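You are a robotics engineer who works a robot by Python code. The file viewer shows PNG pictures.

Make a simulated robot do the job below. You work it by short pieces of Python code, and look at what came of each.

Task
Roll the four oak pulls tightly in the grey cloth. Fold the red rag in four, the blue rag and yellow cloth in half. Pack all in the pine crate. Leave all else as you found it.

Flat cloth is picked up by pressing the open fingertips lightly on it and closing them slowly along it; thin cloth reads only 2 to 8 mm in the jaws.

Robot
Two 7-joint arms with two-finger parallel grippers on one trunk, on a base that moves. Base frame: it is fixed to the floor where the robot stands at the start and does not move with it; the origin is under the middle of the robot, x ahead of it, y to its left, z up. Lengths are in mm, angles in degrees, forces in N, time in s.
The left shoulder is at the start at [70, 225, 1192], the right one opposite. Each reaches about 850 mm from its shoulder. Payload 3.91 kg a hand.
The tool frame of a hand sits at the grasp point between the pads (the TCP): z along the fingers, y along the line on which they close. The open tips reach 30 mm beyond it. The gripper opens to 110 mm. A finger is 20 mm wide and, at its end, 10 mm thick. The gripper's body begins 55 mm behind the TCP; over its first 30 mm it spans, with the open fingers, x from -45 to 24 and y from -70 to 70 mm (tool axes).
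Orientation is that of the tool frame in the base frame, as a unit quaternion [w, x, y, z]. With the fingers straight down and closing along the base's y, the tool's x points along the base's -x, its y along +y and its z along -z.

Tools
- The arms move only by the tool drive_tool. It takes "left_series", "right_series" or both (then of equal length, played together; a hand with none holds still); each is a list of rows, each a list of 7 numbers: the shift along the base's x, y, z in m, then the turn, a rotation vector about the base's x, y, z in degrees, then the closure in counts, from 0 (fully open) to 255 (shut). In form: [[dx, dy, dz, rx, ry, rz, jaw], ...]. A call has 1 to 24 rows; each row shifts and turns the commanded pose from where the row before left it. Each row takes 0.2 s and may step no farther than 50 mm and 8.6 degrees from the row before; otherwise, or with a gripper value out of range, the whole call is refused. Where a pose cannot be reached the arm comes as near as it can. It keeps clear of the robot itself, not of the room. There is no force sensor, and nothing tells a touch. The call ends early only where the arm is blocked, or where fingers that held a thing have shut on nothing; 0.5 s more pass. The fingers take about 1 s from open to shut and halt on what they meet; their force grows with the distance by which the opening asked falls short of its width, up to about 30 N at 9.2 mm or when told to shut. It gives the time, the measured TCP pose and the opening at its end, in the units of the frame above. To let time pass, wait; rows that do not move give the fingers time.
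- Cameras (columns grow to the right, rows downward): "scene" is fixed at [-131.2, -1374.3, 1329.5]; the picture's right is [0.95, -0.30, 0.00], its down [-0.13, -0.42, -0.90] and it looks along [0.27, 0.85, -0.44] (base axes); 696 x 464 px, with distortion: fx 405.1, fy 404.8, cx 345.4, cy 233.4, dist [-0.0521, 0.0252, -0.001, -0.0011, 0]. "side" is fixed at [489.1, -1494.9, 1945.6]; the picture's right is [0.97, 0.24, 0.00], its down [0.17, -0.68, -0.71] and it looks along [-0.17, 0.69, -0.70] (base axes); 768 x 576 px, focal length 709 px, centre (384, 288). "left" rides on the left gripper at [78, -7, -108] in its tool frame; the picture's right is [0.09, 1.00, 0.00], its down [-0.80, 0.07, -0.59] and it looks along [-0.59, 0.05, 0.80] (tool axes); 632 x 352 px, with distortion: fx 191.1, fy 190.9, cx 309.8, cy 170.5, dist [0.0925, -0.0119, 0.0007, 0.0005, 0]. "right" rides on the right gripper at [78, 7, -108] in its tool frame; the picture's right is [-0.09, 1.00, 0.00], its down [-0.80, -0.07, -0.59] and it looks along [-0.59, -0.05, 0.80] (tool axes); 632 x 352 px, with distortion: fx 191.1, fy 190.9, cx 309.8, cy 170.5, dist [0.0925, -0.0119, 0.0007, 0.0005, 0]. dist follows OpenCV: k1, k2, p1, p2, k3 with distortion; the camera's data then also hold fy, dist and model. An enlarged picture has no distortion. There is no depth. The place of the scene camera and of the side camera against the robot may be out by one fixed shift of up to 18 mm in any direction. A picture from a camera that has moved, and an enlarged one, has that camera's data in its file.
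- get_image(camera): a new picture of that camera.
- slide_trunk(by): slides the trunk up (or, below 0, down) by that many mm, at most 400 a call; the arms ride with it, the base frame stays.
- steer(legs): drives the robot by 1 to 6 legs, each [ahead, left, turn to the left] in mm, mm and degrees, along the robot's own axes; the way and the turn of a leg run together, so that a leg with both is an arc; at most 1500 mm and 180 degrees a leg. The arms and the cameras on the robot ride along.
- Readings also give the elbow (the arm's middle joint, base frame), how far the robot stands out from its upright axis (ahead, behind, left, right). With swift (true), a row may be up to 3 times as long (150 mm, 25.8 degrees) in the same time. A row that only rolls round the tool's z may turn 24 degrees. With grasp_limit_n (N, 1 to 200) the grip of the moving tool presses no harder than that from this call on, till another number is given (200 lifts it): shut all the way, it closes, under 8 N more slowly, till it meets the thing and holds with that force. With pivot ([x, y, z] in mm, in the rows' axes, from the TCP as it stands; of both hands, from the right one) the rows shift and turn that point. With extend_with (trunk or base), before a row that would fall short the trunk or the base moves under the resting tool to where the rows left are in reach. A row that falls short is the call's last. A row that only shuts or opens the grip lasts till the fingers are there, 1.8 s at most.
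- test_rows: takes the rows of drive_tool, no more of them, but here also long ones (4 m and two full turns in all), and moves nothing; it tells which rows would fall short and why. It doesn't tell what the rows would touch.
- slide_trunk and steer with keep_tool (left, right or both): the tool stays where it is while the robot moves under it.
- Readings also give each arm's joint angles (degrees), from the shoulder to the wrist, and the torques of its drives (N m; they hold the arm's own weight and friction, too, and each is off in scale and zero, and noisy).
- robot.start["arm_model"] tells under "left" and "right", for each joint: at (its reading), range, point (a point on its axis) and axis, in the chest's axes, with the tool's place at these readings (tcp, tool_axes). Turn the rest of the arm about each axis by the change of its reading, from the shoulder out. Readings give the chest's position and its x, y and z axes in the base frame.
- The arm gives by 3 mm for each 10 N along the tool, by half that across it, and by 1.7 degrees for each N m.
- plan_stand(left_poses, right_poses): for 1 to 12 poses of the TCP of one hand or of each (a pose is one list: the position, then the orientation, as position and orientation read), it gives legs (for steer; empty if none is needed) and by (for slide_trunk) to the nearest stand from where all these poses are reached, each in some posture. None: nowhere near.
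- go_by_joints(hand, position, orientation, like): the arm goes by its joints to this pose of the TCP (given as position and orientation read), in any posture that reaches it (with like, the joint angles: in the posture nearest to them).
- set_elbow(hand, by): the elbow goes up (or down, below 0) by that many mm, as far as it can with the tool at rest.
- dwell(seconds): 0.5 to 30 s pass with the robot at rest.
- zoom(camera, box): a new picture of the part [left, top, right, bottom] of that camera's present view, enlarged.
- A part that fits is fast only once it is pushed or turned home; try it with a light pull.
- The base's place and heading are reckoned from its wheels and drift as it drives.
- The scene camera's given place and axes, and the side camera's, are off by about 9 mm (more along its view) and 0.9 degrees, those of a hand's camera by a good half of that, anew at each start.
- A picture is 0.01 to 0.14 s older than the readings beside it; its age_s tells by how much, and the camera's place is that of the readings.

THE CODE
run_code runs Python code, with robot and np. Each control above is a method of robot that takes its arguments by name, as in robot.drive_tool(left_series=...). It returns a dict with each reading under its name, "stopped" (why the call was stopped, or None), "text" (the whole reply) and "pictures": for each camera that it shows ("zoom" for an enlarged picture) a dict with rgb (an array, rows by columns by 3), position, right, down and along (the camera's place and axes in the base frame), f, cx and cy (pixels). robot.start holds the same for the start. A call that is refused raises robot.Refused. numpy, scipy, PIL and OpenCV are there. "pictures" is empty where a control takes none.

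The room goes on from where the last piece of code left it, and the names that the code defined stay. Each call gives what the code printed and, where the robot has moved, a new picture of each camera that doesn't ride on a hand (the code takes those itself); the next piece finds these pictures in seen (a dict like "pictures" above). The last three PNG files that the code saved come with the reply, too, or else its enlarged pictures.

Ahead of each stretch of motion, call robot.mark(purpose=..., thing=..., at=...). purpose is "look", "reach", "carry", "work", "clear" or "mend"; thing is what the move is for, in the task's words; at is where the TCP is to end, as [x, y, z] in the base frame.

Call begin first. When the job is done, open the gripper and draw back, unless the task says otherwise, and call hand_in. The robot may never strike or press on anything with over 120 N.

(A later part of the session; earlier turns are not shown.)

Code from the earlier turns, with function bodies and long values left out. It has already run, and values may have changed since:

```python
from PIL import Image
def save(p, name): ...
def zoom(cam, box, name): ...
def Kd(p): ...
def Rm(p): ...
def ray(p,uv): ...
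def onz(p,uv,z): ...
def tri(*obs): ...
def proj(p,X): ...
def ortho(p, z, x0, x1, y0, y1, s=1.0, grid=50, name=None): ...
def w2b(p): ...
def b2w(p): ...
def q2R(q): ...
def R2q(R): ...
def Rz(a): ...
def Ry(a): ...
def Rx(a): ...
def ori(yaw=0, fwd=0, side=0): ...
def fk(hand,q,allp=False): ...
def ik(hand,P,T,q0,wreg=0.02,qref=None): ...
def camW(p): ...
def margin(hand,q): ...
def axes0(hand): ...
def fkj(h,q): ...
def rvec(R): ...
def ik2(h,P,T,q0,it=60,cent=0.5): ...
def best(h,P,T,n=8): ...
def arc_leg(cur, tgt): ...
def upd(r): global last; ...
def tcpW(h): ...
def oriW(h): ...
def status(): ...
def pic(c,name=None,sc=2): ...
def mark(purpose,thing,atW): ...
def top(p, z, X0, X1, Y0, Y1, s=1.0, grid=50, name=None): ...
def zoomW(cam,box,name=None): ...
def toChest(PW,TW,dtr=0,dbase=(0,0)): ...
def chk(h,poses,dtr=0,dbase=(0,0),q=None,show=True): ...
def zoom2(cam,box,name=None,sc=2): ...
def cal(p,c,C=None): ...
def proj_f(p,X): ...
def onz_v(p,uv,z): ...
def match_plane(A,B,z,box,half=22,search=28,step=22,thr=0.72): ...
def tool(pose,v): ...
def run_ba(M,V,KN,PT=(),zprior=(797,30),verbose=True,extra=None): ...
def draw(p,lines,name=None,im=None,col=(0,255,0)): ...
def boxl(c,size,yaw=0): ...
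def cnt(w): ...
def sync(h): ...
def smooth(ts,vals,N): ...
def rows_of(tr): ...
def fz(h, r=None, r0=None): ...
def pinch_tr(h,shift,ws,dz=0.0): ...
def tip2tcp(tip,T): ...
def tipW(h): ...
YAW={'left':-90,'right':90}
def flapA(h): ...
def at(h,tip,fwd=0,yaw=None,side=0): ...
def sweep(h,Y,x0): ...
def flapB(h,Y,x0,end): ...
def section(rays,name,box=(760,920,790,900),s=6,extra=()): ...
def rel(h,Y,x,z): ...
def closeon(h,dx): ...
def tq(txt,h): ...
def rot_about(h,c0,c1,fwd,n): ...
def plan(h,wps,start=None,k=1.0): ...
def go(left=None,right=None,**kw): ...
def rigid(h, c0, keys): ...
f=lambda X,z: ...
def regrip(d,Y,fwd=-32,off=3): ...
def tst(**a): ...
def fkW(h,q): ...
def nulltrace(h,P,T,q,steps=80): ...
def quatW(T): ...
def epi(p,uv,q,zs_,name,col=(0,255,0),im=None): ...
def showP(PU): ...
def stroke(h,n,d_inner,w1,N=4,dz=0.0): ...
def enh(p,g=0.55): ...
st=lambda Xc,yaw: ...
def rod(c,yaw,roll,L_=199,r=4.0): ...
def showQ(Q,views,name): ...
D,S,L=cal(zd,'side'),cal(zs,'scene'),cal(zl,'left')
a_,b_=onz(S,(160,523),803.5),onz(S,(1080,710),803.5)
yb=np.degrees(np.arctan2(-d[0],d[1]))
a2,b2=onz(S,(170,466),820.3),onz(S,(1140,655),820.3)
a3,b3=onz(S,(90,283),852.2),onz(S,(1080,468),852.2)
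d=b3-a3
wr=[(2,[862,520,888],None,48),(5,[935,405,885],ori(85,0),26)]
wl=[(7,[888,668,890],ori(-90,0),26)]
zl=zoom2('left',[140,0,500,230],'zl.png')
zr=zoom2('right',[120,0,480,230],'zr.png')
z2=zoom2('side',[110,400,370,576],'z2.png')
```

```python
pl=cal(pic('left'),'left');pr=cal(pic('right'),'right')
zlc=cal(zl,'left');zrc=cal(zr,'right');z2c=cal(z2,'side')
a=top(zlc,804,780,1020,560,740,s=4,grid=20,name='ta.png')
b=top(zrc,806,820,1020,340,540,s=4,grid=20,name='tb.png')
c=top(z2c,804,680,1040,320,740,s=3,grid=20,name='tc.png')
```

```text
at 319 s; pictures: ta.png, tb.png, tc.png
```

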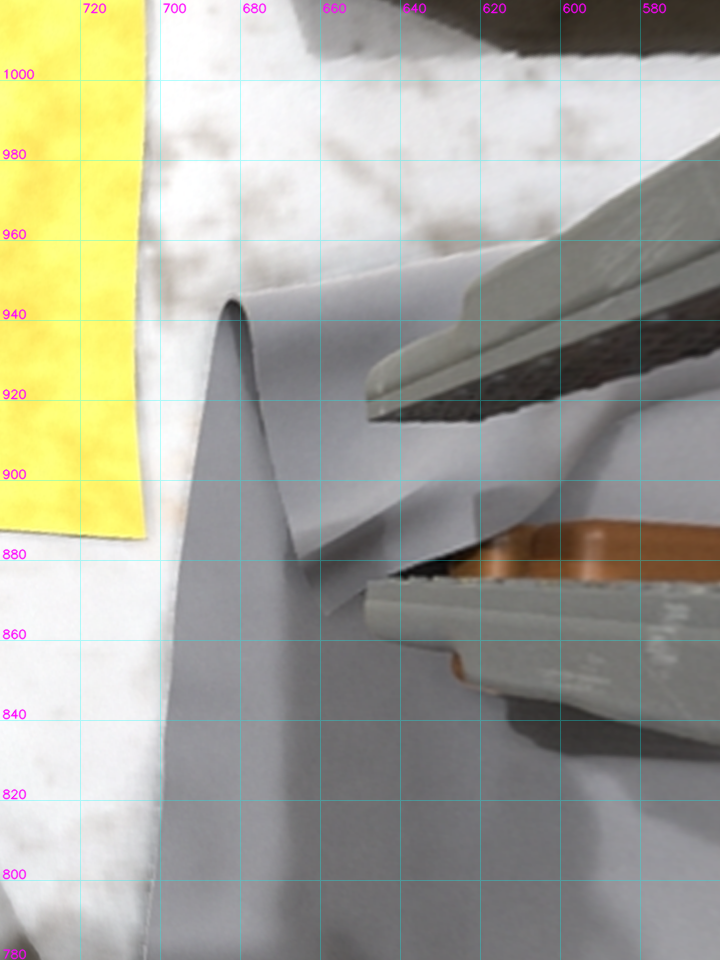

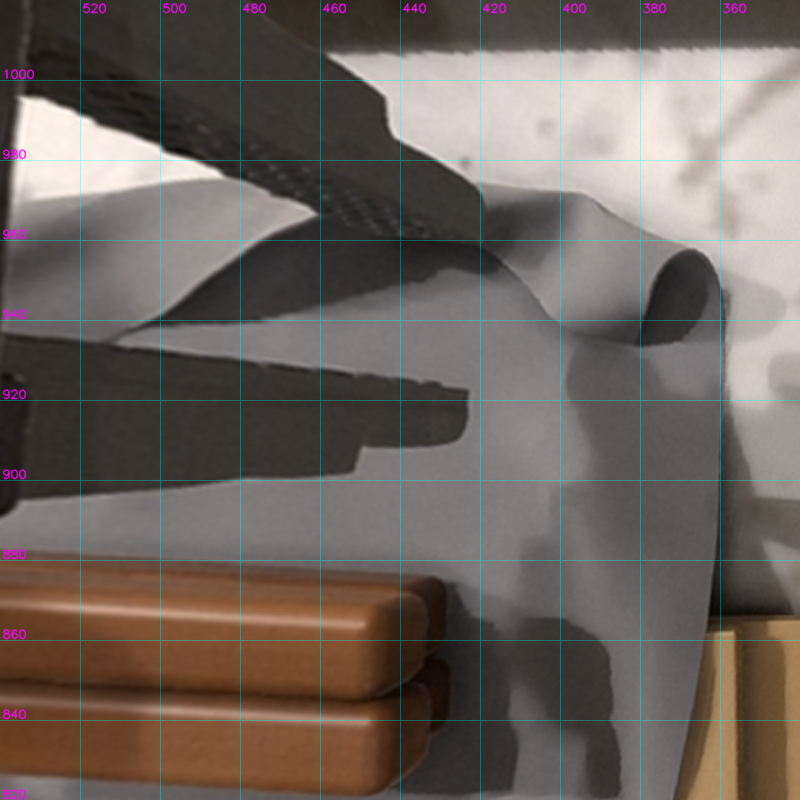

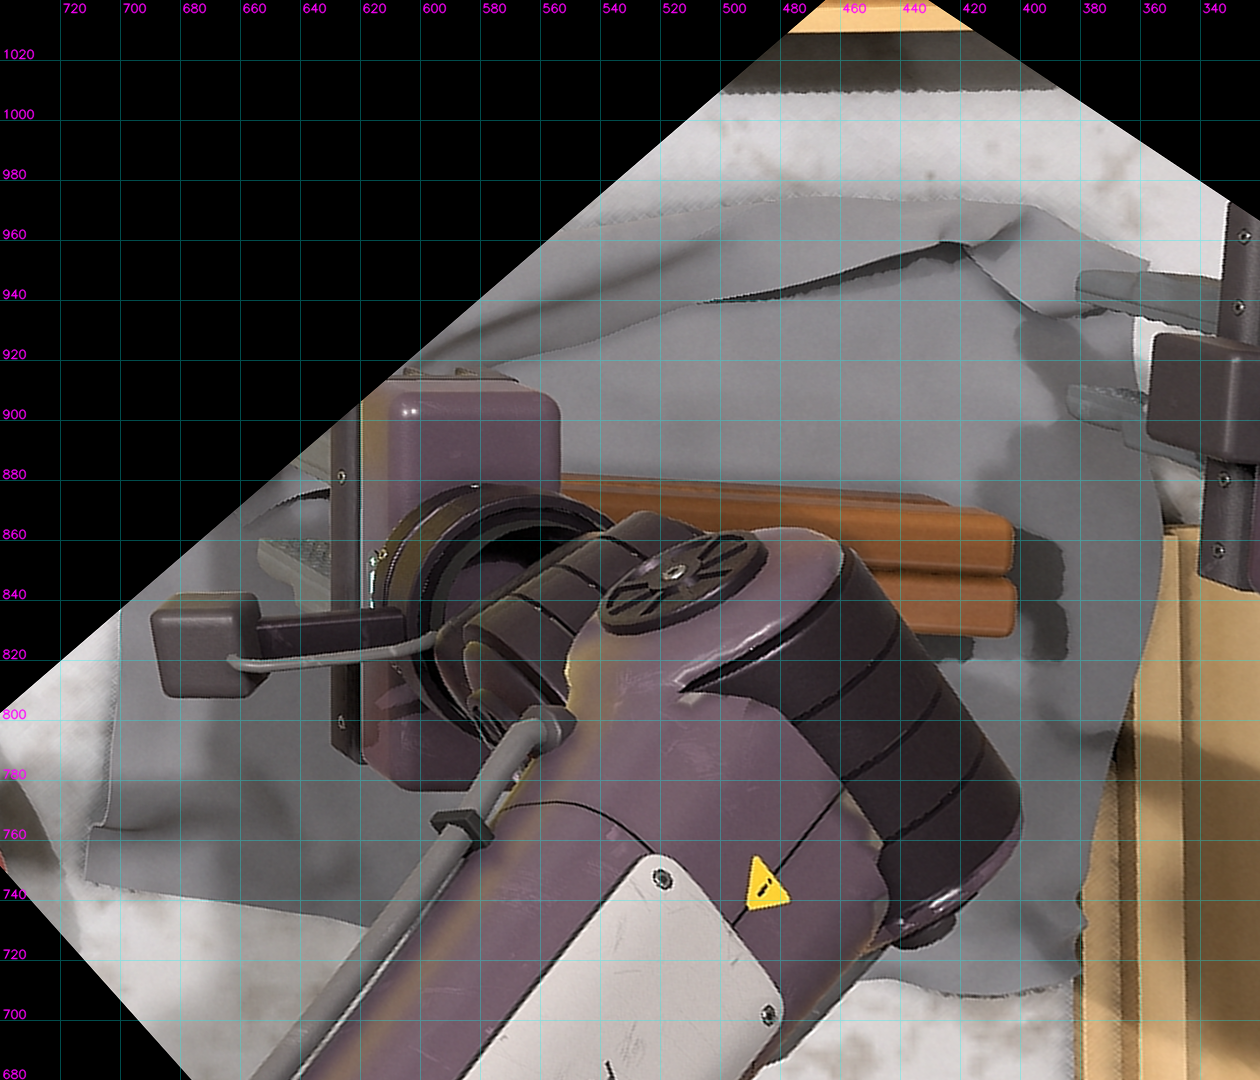

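```python
im=None
for uv,col in [((548,366),(0,255,0)),((572,412),(255,0,0)),((585,447),(0,255,255))]:
    im=epi(zlc,uv,z2c,[802,810,820,830],None,col,im)
for uv,col in [((617,345),(0,255,0)),((612,378),(255,0,0)),((574,432),(0,255,255)),((580,535),(255,255,0)),((625,575),(255,0,255)),((675,615),(255,255,255))]:
    im=epi(zrc,uv,z2c,[802,810,820,830],None,col,im)
Image.fromarray(im[620:1060,60:620]).resize((1400,1100),Image.LANCZOS).save('ta.png')
Image.fromarray(im[1000:1152,850:1150]).resize((1200,608),Image.LANCZOS).save('tb.png')
zs=zoom2('scene',[270,320,520,464],'tc.png')
```

```text
at 319 s; pictures: ta.png, tb.png, tc.png
```

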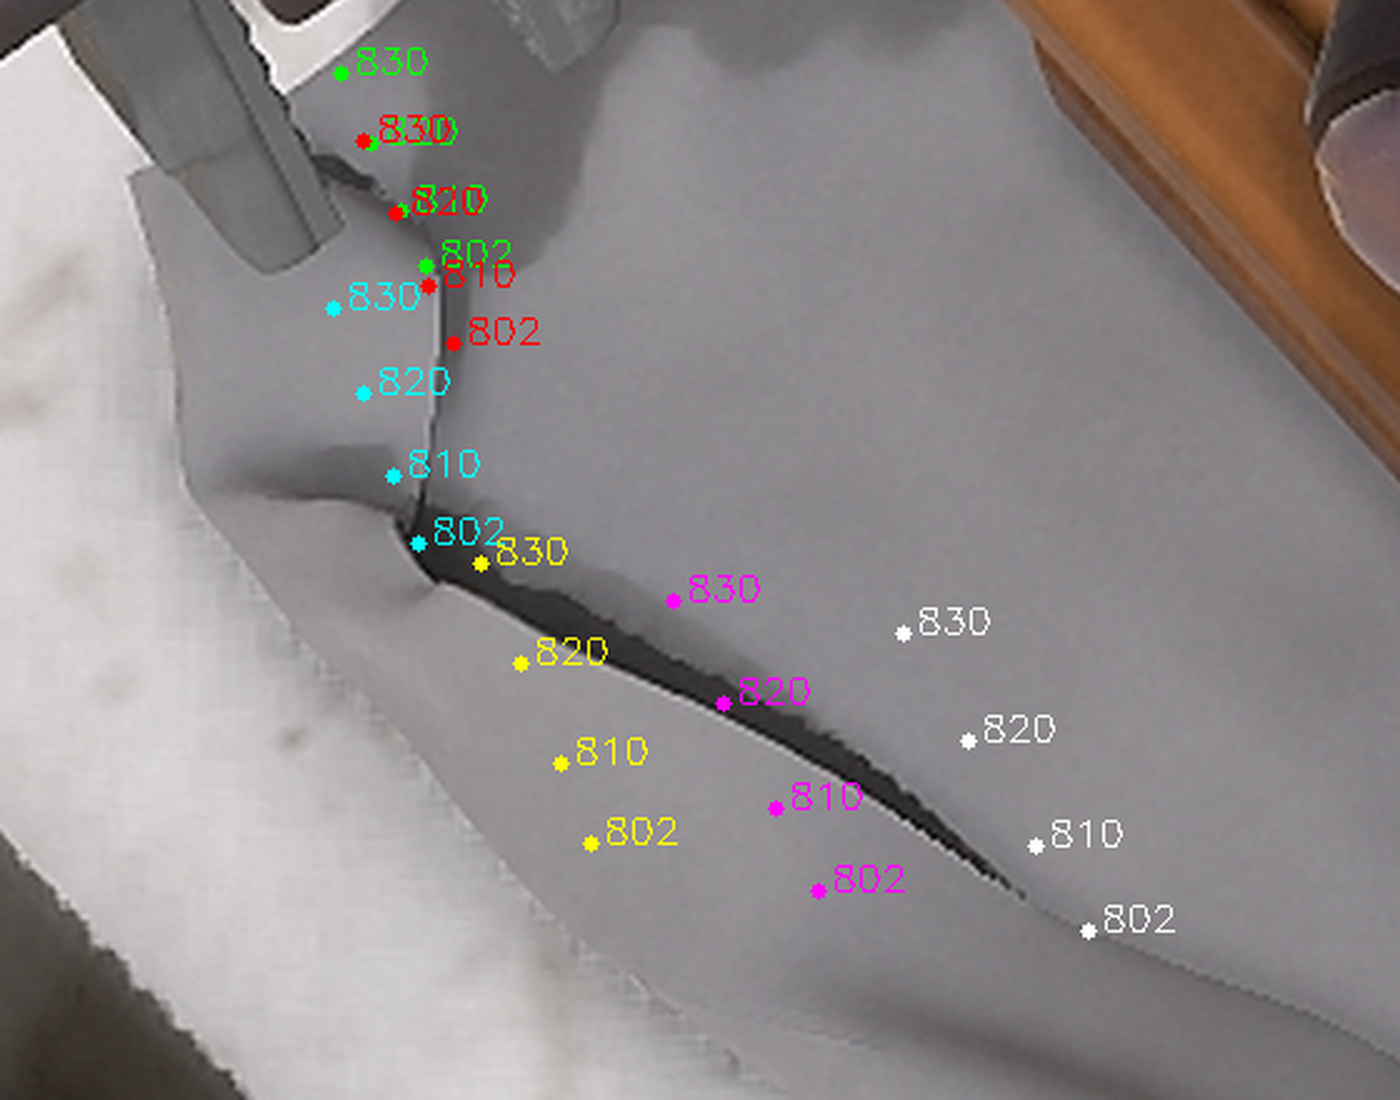

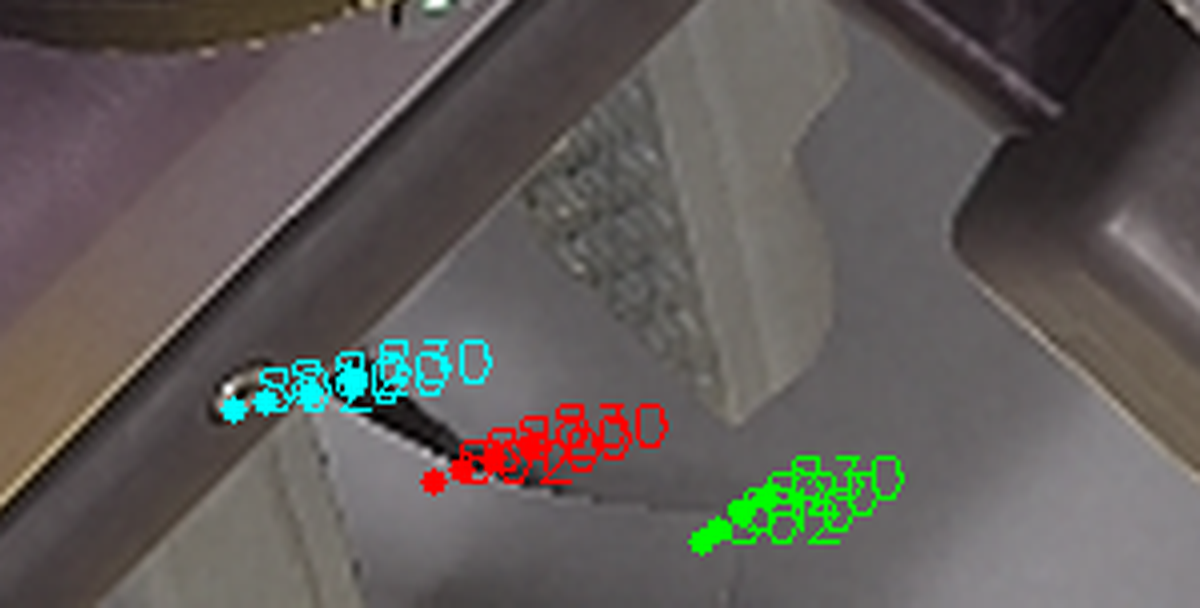

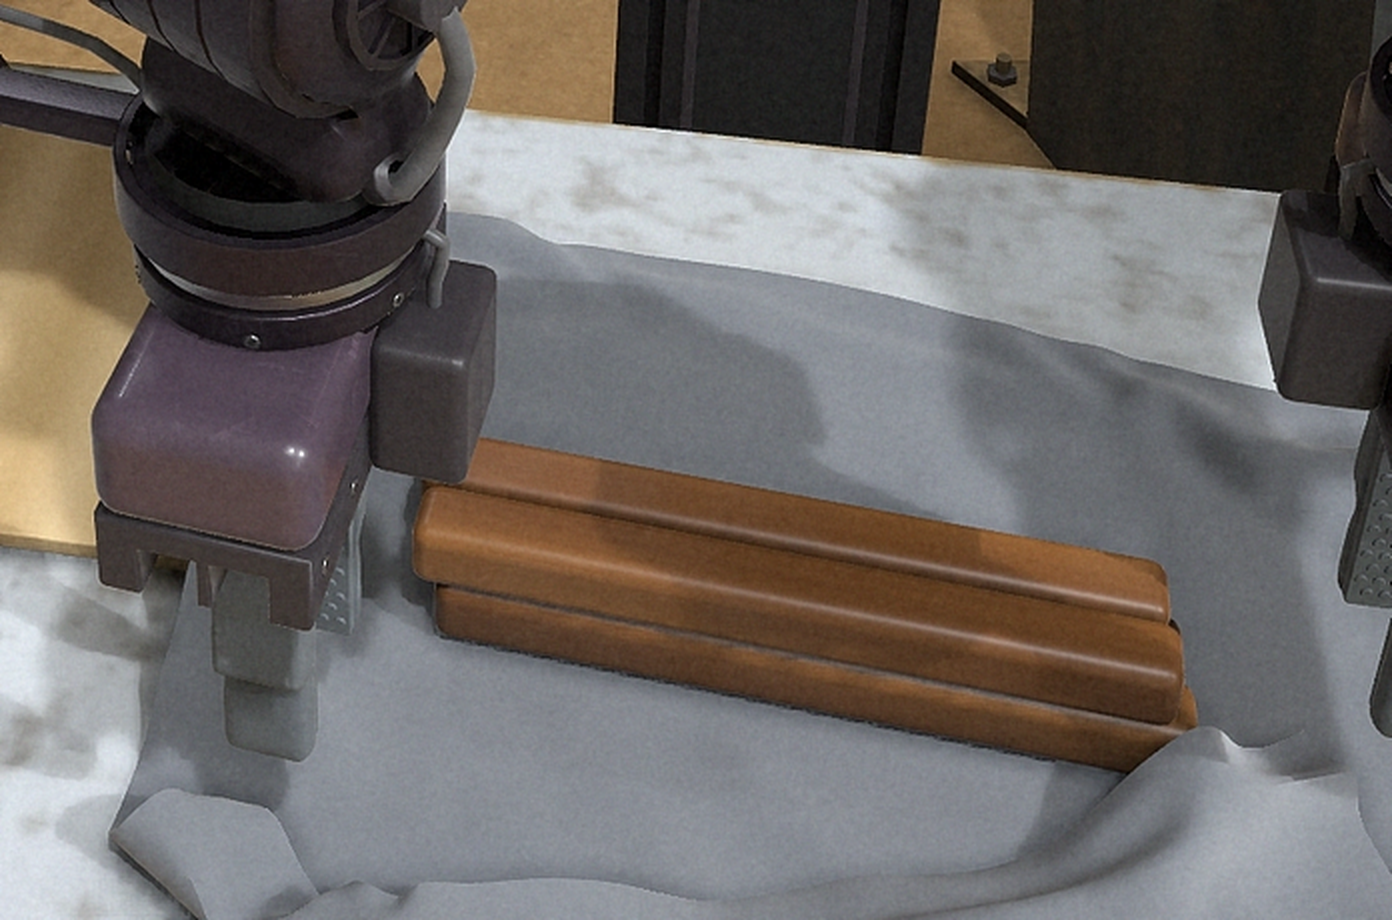

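```python
zsc=cal(zs,'scene')
for uv,z in [((617,345),808),((612,378),810),((574,432),805),((580,535),824),((625,575),819),((675,615),804)]:
    X=onz(zrc,uv,z);print('R',uv,X.round(1),np.ravel(proj_f(zsc,X[None])).round())
for uv,z in [((548,366),818),((572,412),815),((585,447),818),((592,347),808),((603,490),812),((660,535),803)]:
    X=onz(zlc,uv,z);print('L',uv,X.round(1),np.ravel(proj_f(zsc,X[None])).round())
print(tri((zlc,(548,366)),(zsc,(1305,732))))
print(tri((zlc,(592,347)),(zsc,(1348,775))))
print(tri((zlc,(585,447)),(zsc,(1210,728))))
print(tri((zrc,(612,378)),(zsc,(270,808))))
print(tri((zrc,(617,315)),(zsc,(165,792))))
zl2=zoom2('left',[260,85,380,175],'ta.png')
zr2=zoom2('right',[240,60,360,200],'tb.png')
```

```text
R (617, 345) [935.6 389.8 808. ] [238. 794.]
R (612, 378) [939.1 399.4 810. ] [272. 807.]
R (574, 432) [956.9 418.7 805. ] [333. 901.]
R (580, 535) [960.3 448.7 824. ] [455. 883.]
R (625, 575) [949.6 474.  819. ] [567. 872.]
R (675, 615) [936.1 513.3 804. ] [733. 887.]
L (548, 366) [868.  664.1 818. ] [1341.  700.]
L (572, 412) [876.4 647.1 815. ] [1275.  727.]
L (585, 447) [881.6 635.6 818. ] [1234.  730.]
L (592, 347) [881.5 667.5 808. ] [1359.  776.]
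L (603, 490) [889.7 614.1 812. ] [1146.  761.]
L (660, 535) [915.8 587.2 803. ] [1040.  863.]
(array([867.15258824, 657.78665541, 803.63918285]), [0.04495760445248893, 0.044957604452318514])
(array([880.9822639 , 666.04565422, 806.1604669 ]), [0.8918850966666976, 0.8918850966669104])
(array([880.55900462, 631.81816419, 814.09577297]), [1.7156433674400455, 1.7156433674400577])
(array([939.2590614 , 399.1378271 , 810.04883829]), [0.278005106193909, 0.27800510619406205])
(array([936.16129606, 375.82340203, 809.79930229]), [5.0318138924879205, 5.0318138924882785])
at 319 s; pictures: ta.png, tb.png
```

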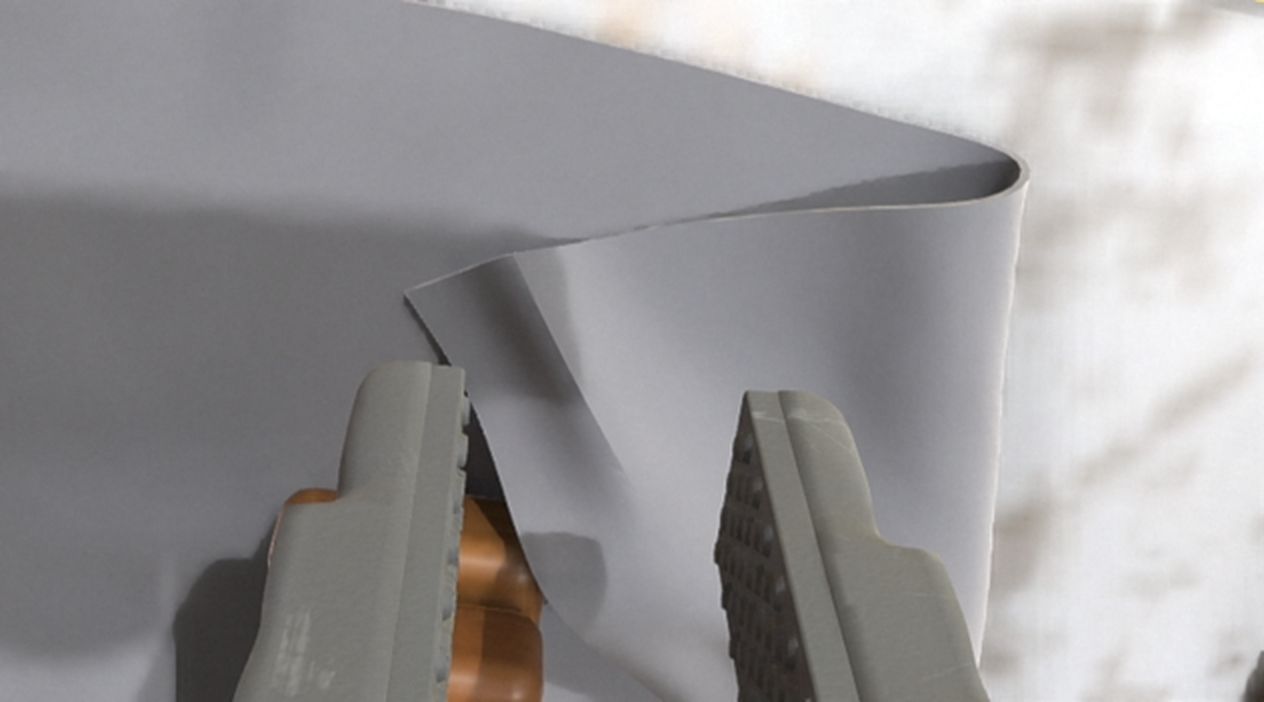

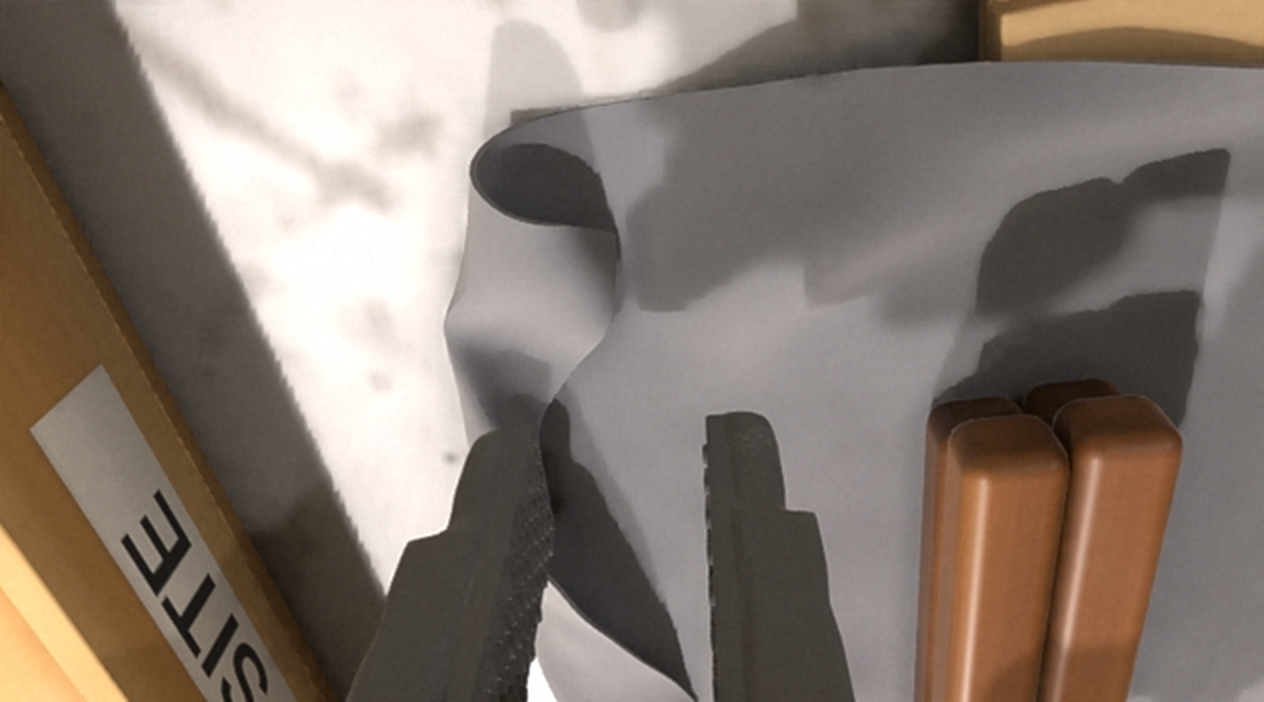

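```python
nL=np.array([np.cos(np.radians(15)),np.sin(np.radians(15)),0]);nR=np.array([np.cos(np.radians(-5)),np.sin(np.radians(-5)),0])
PL=np.array([868.5,652.7,832.3]);PR=np.array([932.5,392,832.3])
mark('reach','grey cloth',PL)
r=go(left=[(2,PL+[0,0,22],ori(-75),22),(2,PL+[0,0,5],None,22),(1,PL,None,22)],right=[(2,PR+[0,0,25],ori(85),26),(2,PR+[0,0,5],None,26),(1,PR,None,26)])
status()
zl2=zoom2('left',[240,85,400,205],'ta.png')
zr2=zoom2('right',[230,85,390,205],'tb.png')
```

```text
left t 321.1 [869.1 651.6 832.9] off [ 0.6 -1.1  0.6] rot [ 0.2 -0.2  0.1] w 20.8 q [73, 29, -111, 84, -59, -12, 70] tq [16.88, 1.12, 7.97, 1.93, 0.03, 0.01, 0.13]
right t 321.1 [932.2 391.7 832.5] off [-0.3 -0.3  0.2] rot [ 0.  -0.1  0.1] w 25.2 q [80, 15, -124, 67, -52, 4, 60] tq [23.76, 0.38, 5.52, -0.53, 0.12, 0.02, -0.03]
t 321.1 stopped None baseW [412.8 514.7] head -116.4 chest z 1333.8
left [869.1 651.6 832.9] z [ 0.003  0.003 -1.   ] y [0.966 0.26  0.004] w 20.8 q [72.6, 28.6, -111.0, 83.5, -59.1, -12.5, 70.2]
right [932.2 391.7 832.5] z [ 0.002  0.    -1.   ] y [-0.996  0.085 -0.002] w 25.2 q [79.8, 15.4, -123.7, 67.2, -52.4, 3.6, 60.5]
at 321 s; pictures: scene, side, ta.png, tb.png
```

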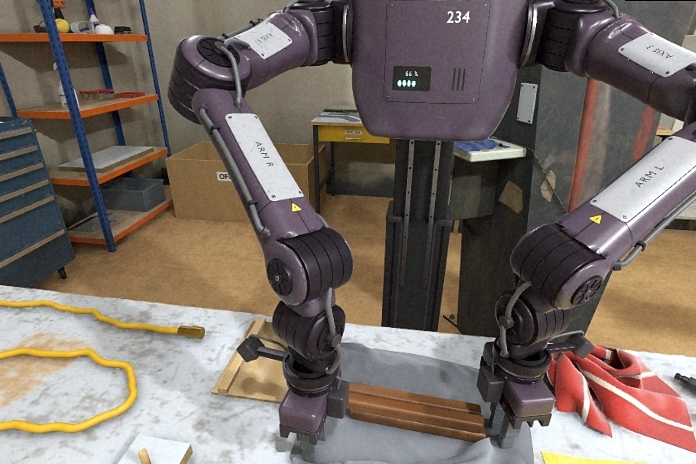

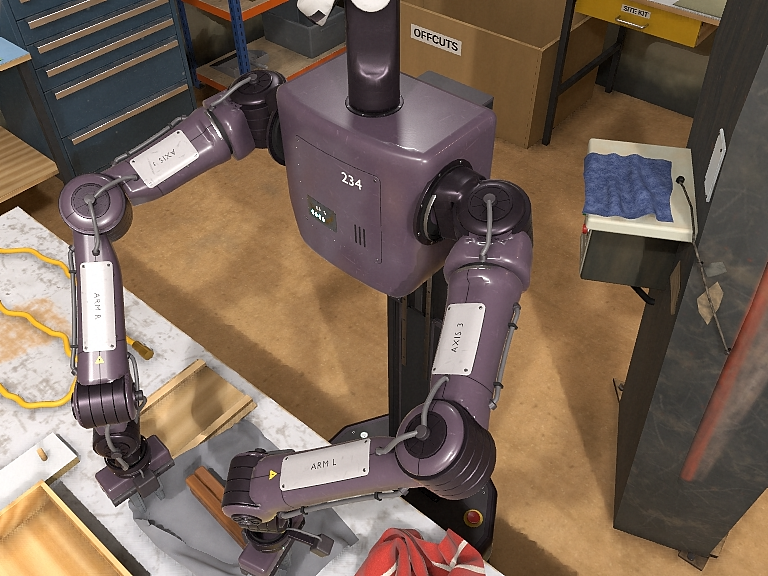

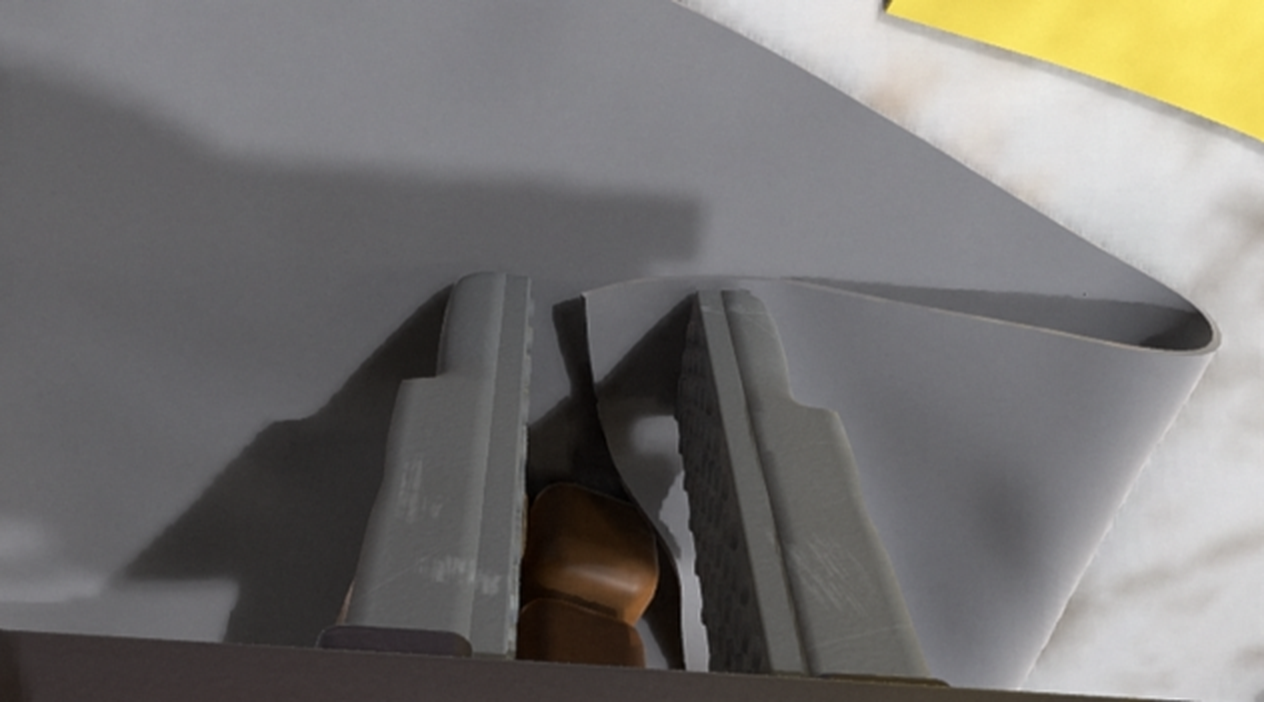

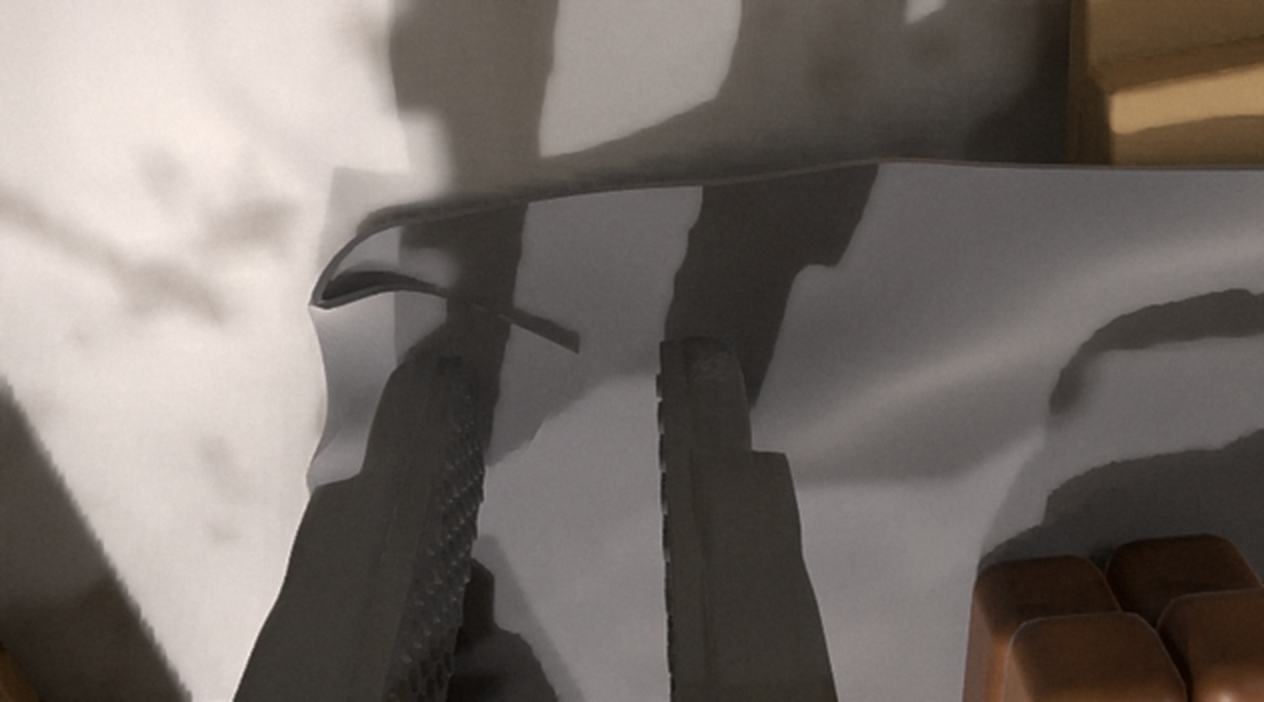

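```python
mark('work','grey cloth',PL+nL*9.5)
r=go(left=pinch_tr('left',nL*9.5,[17,12,6,0.4,0.4],dz=-0.4),right=pinch_tr('right',nR*11.5,[20,13,6,0.4,0.4],dz=-0.4))
zl2=zoom2('left',[240,85,400,205],'ta.png')
zr2=zoom2('right',[230,85,390,205],'tb.png')
```

```text
left t 322.3 [878.2 654.2 832.6] off [ 0.5 -1.   0.7] rot [ 0.1 -0.1  0.1] w 1.6 q [73, 28, -111, 81, -59, -11, 69] tq [16.37, 1.07, 8.32, 1.08, 0.03, -0.1, 0.08]
right t 322.3 [942.9 391.3 832.5] off [-1.1  0.3  0.6] rot [-0.1 -0.1  0. ] w 0.4 q [80, 14, -124, 64, -53, 5, 59] tq [23.16, -0.23, 5.17, -1.79, 0.04, 0.06, -0.1]
at 322 s; pictures: scene, side, ta.png, tb.png
```

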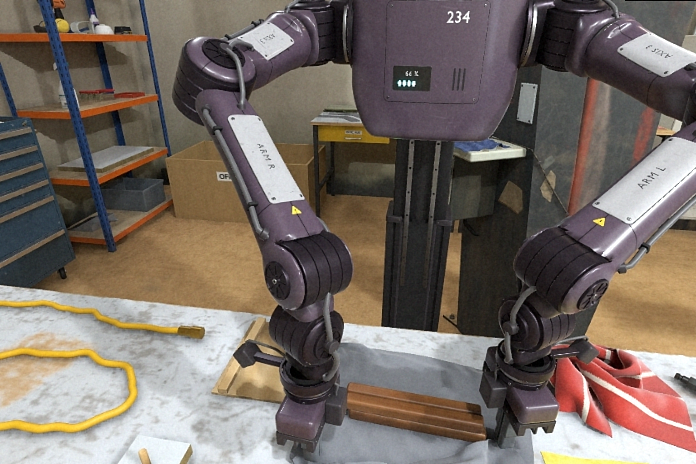

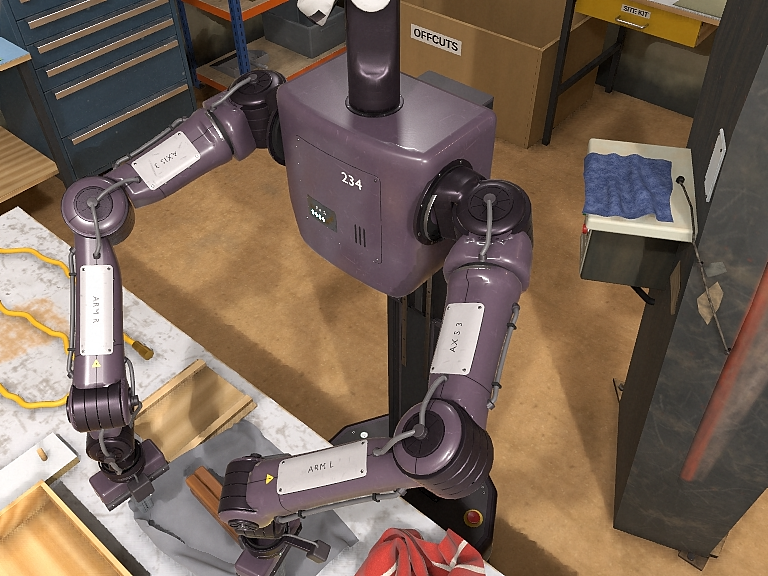

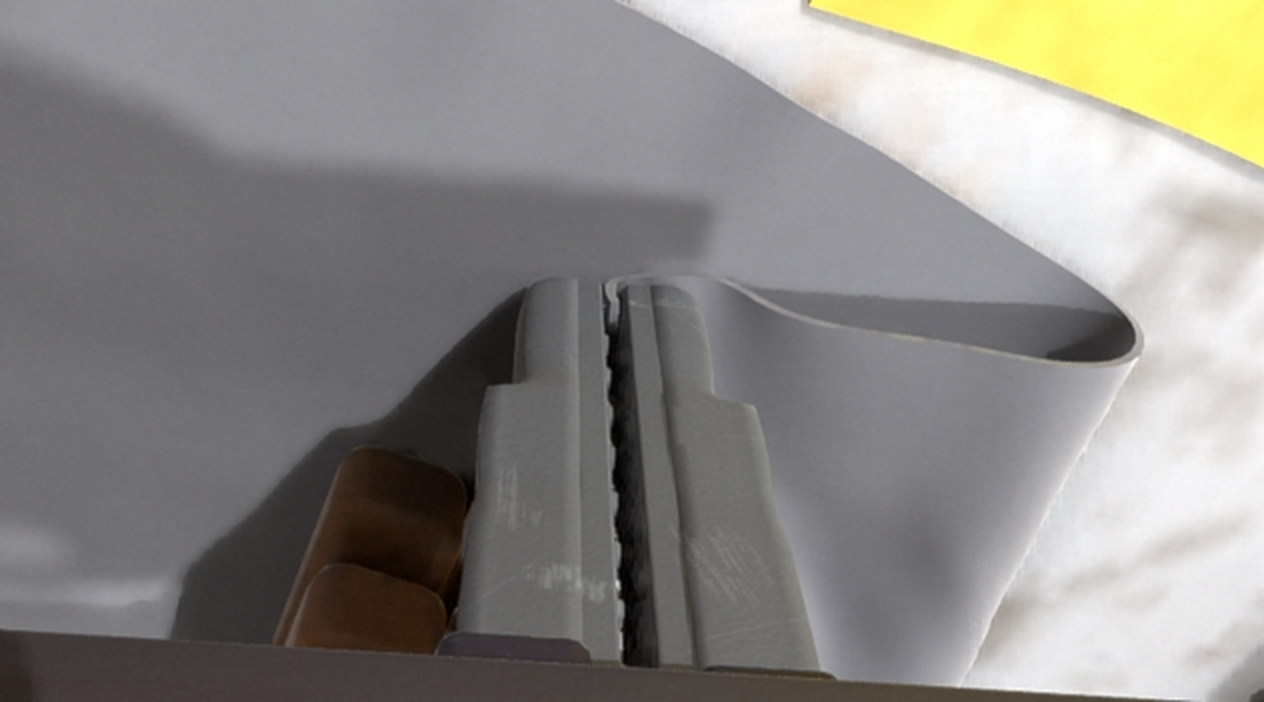

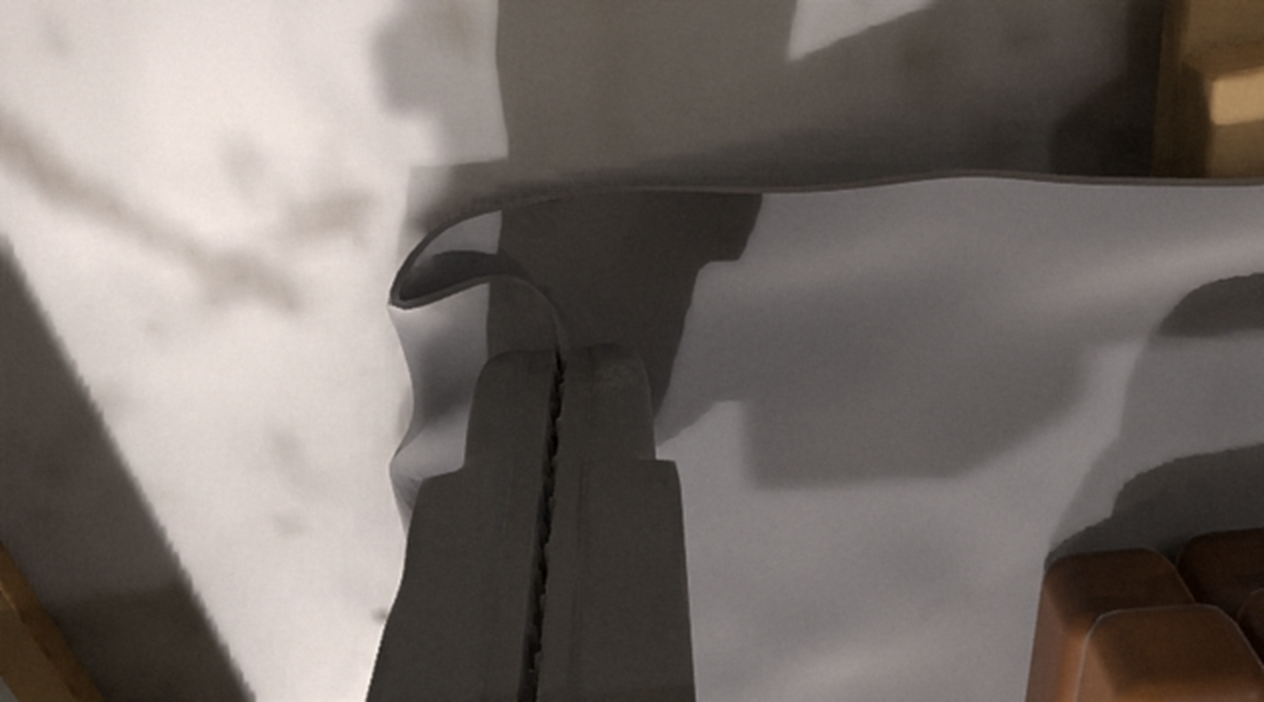

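```python
C=np.array([861.5,524,0]);ya=-3.3
U=np.array([np.cos(np.radians(ya)),np.sin(np.radians(ya)),0]);V=np.array([-np.sin(np.radians(ya)),np.cos(np.radians(ya)),0])
def S(u,v,z): return C+U*u+V*v+np.array([0,0,z])
def wp(n,h,u,v,z,fwd=0,w=None,dy=0):
    P,T=at(h,S(u,v,z),fwd,YAW[h]+ya+dy);return (n,P,T,w)
L=[wp(2,'left',22,133,828,0,dy=12),wp(2,'left',52,140,868,0,dy=4),wp(2,'left',72,146,905,0)]
R=[wp(2,'right',92,-132,822,0),wp(2,'right',88,-142,858,0),wp(2,'right',72,-149,893,0)]
print(tst(left=L,right=R))
mark('work','grey cloth',L[-1][1])
r=go(left=L,right=R)
zl2=zoom2('left',[140,20,500,260],'ta.png')
zr2=zoom2('right',[120,20,480,260],'tb.png')
z2=zoom2('side',[110,400,370,576],'tc.png')
```

```text
every row is in reach
left t 324.8 [942.  664.6 934.8] off [ 0.3 -1.  -0.2] rot [ 0.3  0.2 -0. ] w 1.6 q [87, 28, -111, 80, -68, 1, 50] tq [18.43, 0.56, 9.16, 0.02, 0.06, -0.09, -0.03]
right t 324.8 [923.9 371.1 922.3] off [-0.9  0.  -0.7] rot [-0.1 -0.1  0.1] w 0.0 q [92, 25, -121, 84, -60, 4, 62] tq [23.89, 0.08, 6.7, -1.27, -0.02, 0.03, -0.02]
at 325 s; pictures: scene, side, ta.png, tb.png, tc.png
```

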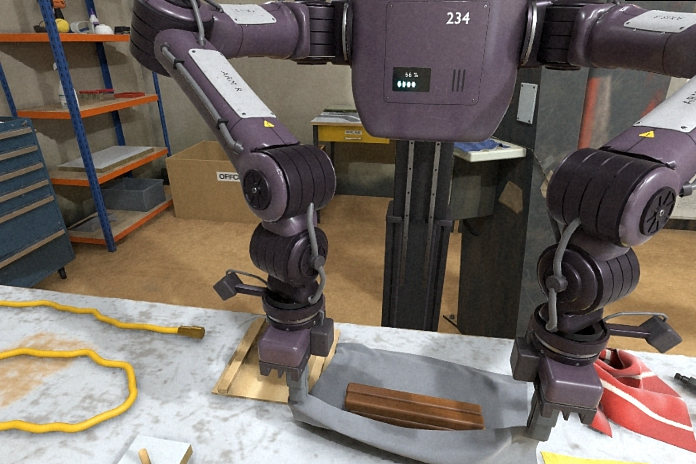

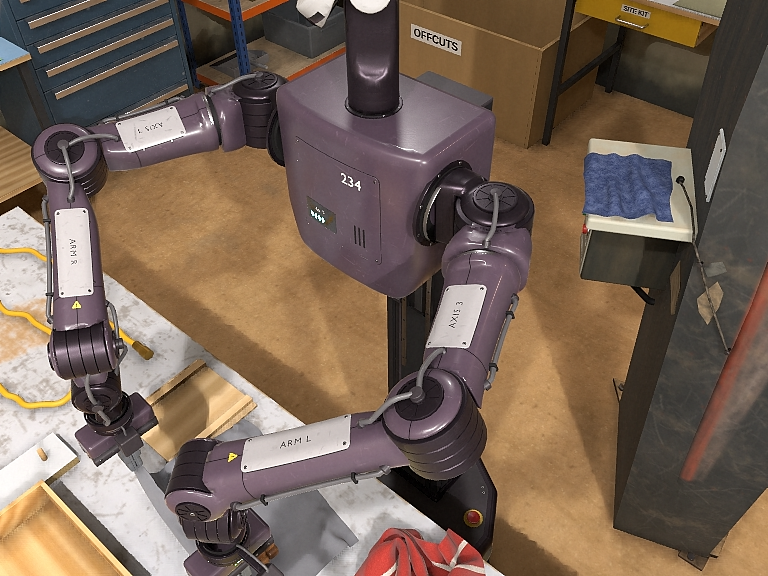

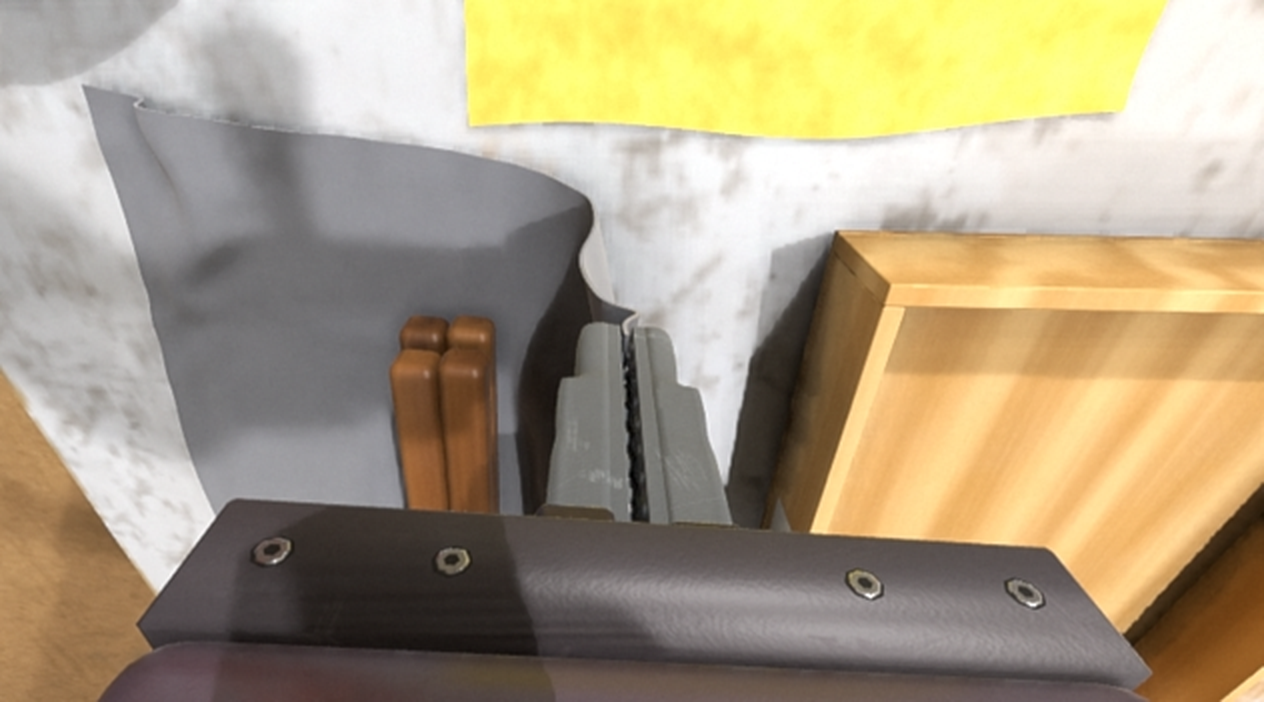

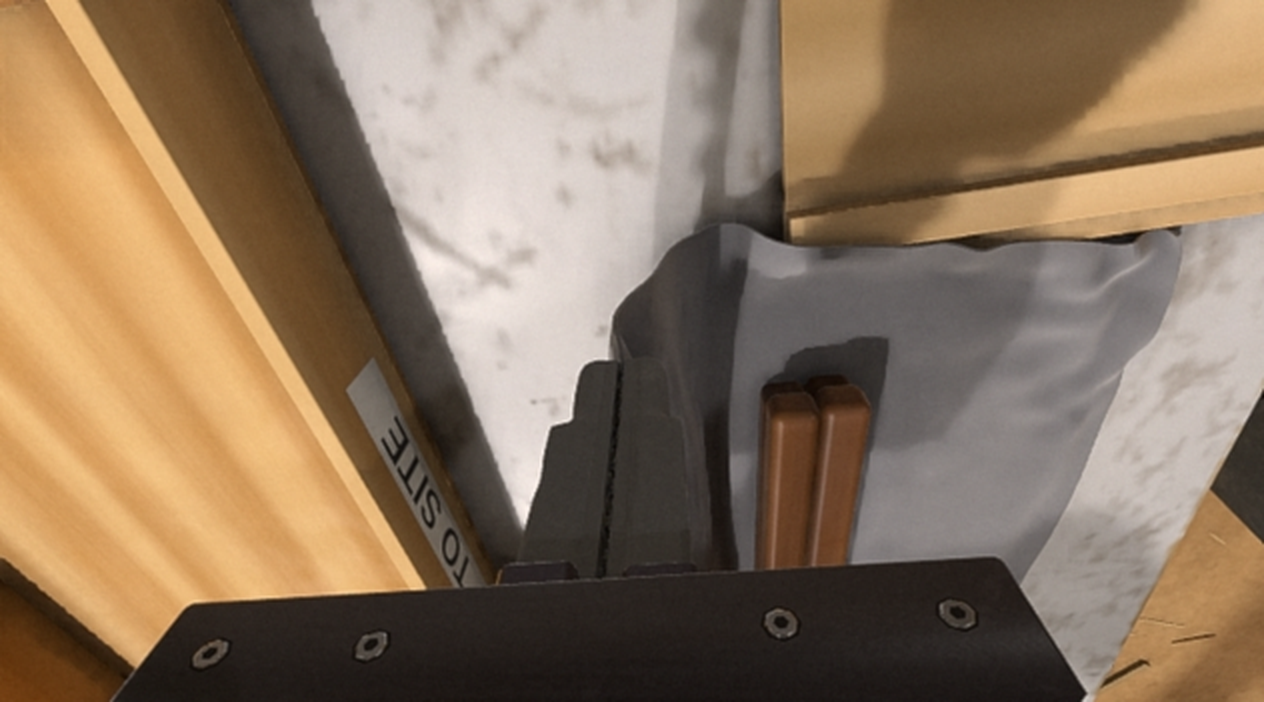

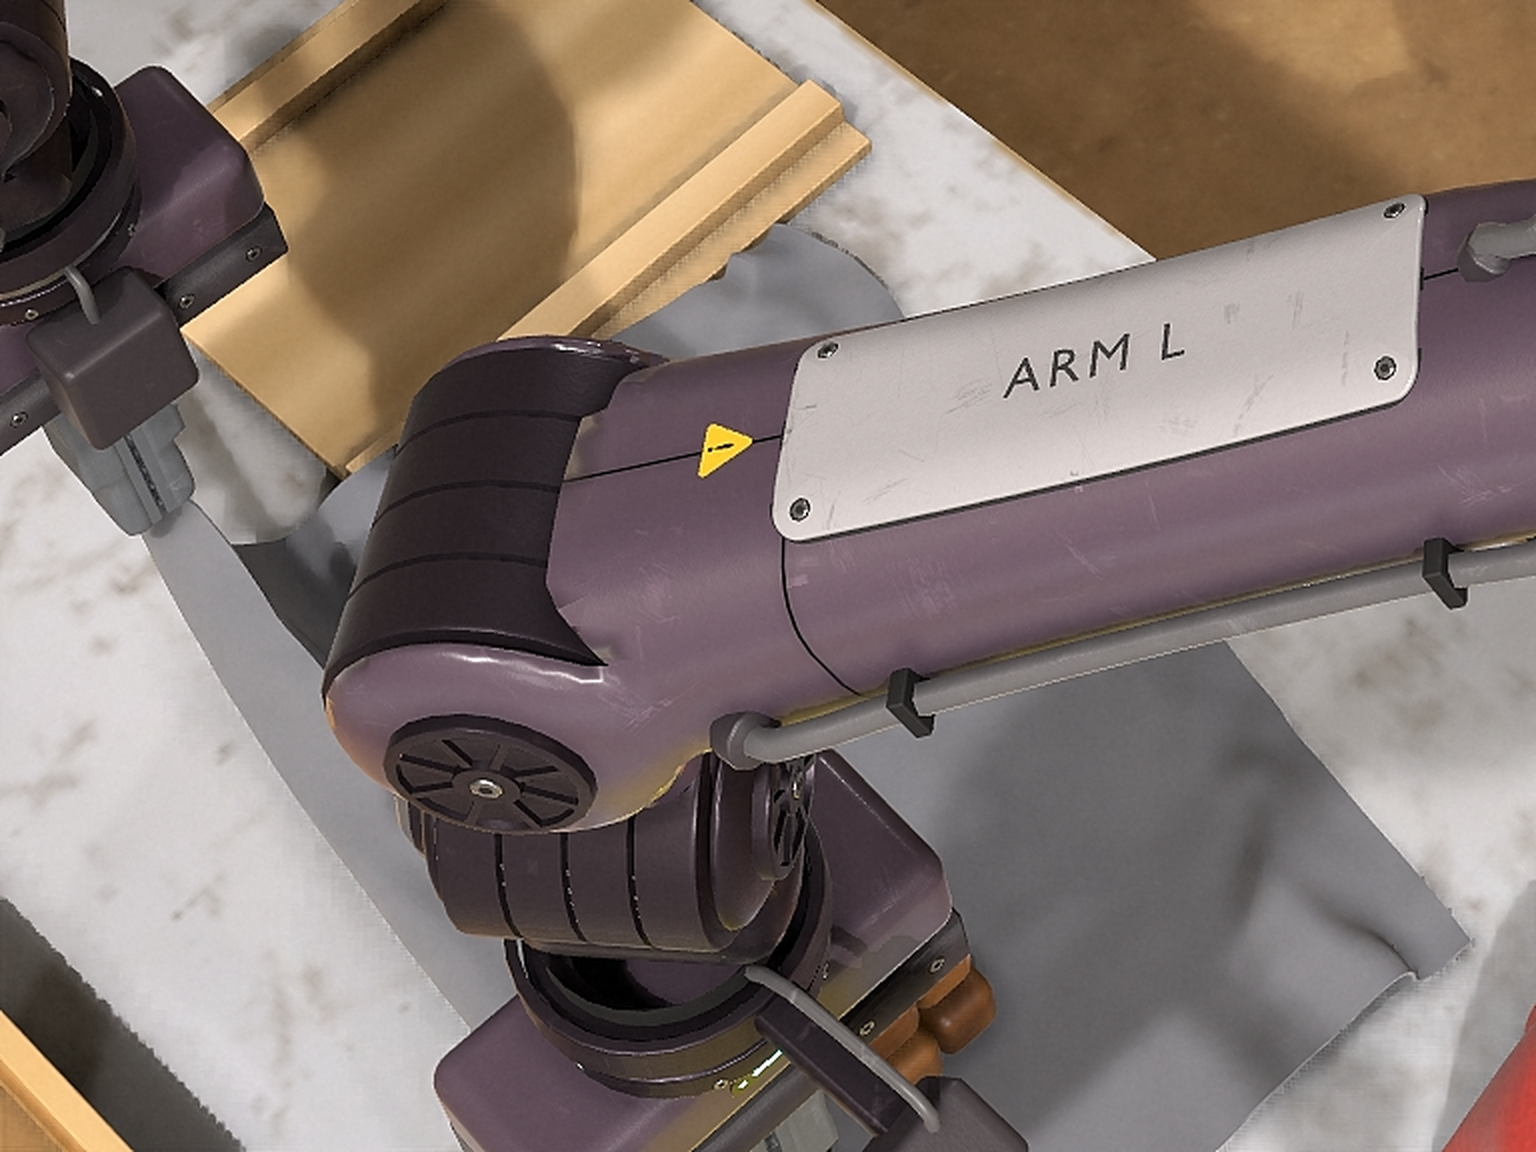

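```python
zs=zoom2('scene',[280,330,560,464],'ta.png')
zsc=cal(zs,'scene')
for h in ['left','right']:
    print(h,tipW(h).round(1),np.ravel(proj_f(zsc,tipW(h)[None])).round())
```

```text
left [942.  664.8 904.8] [1275.  740.]
right [924.  371.1 892.3] [ 95. 548.]
at 325 s; pictures: ta.png
```

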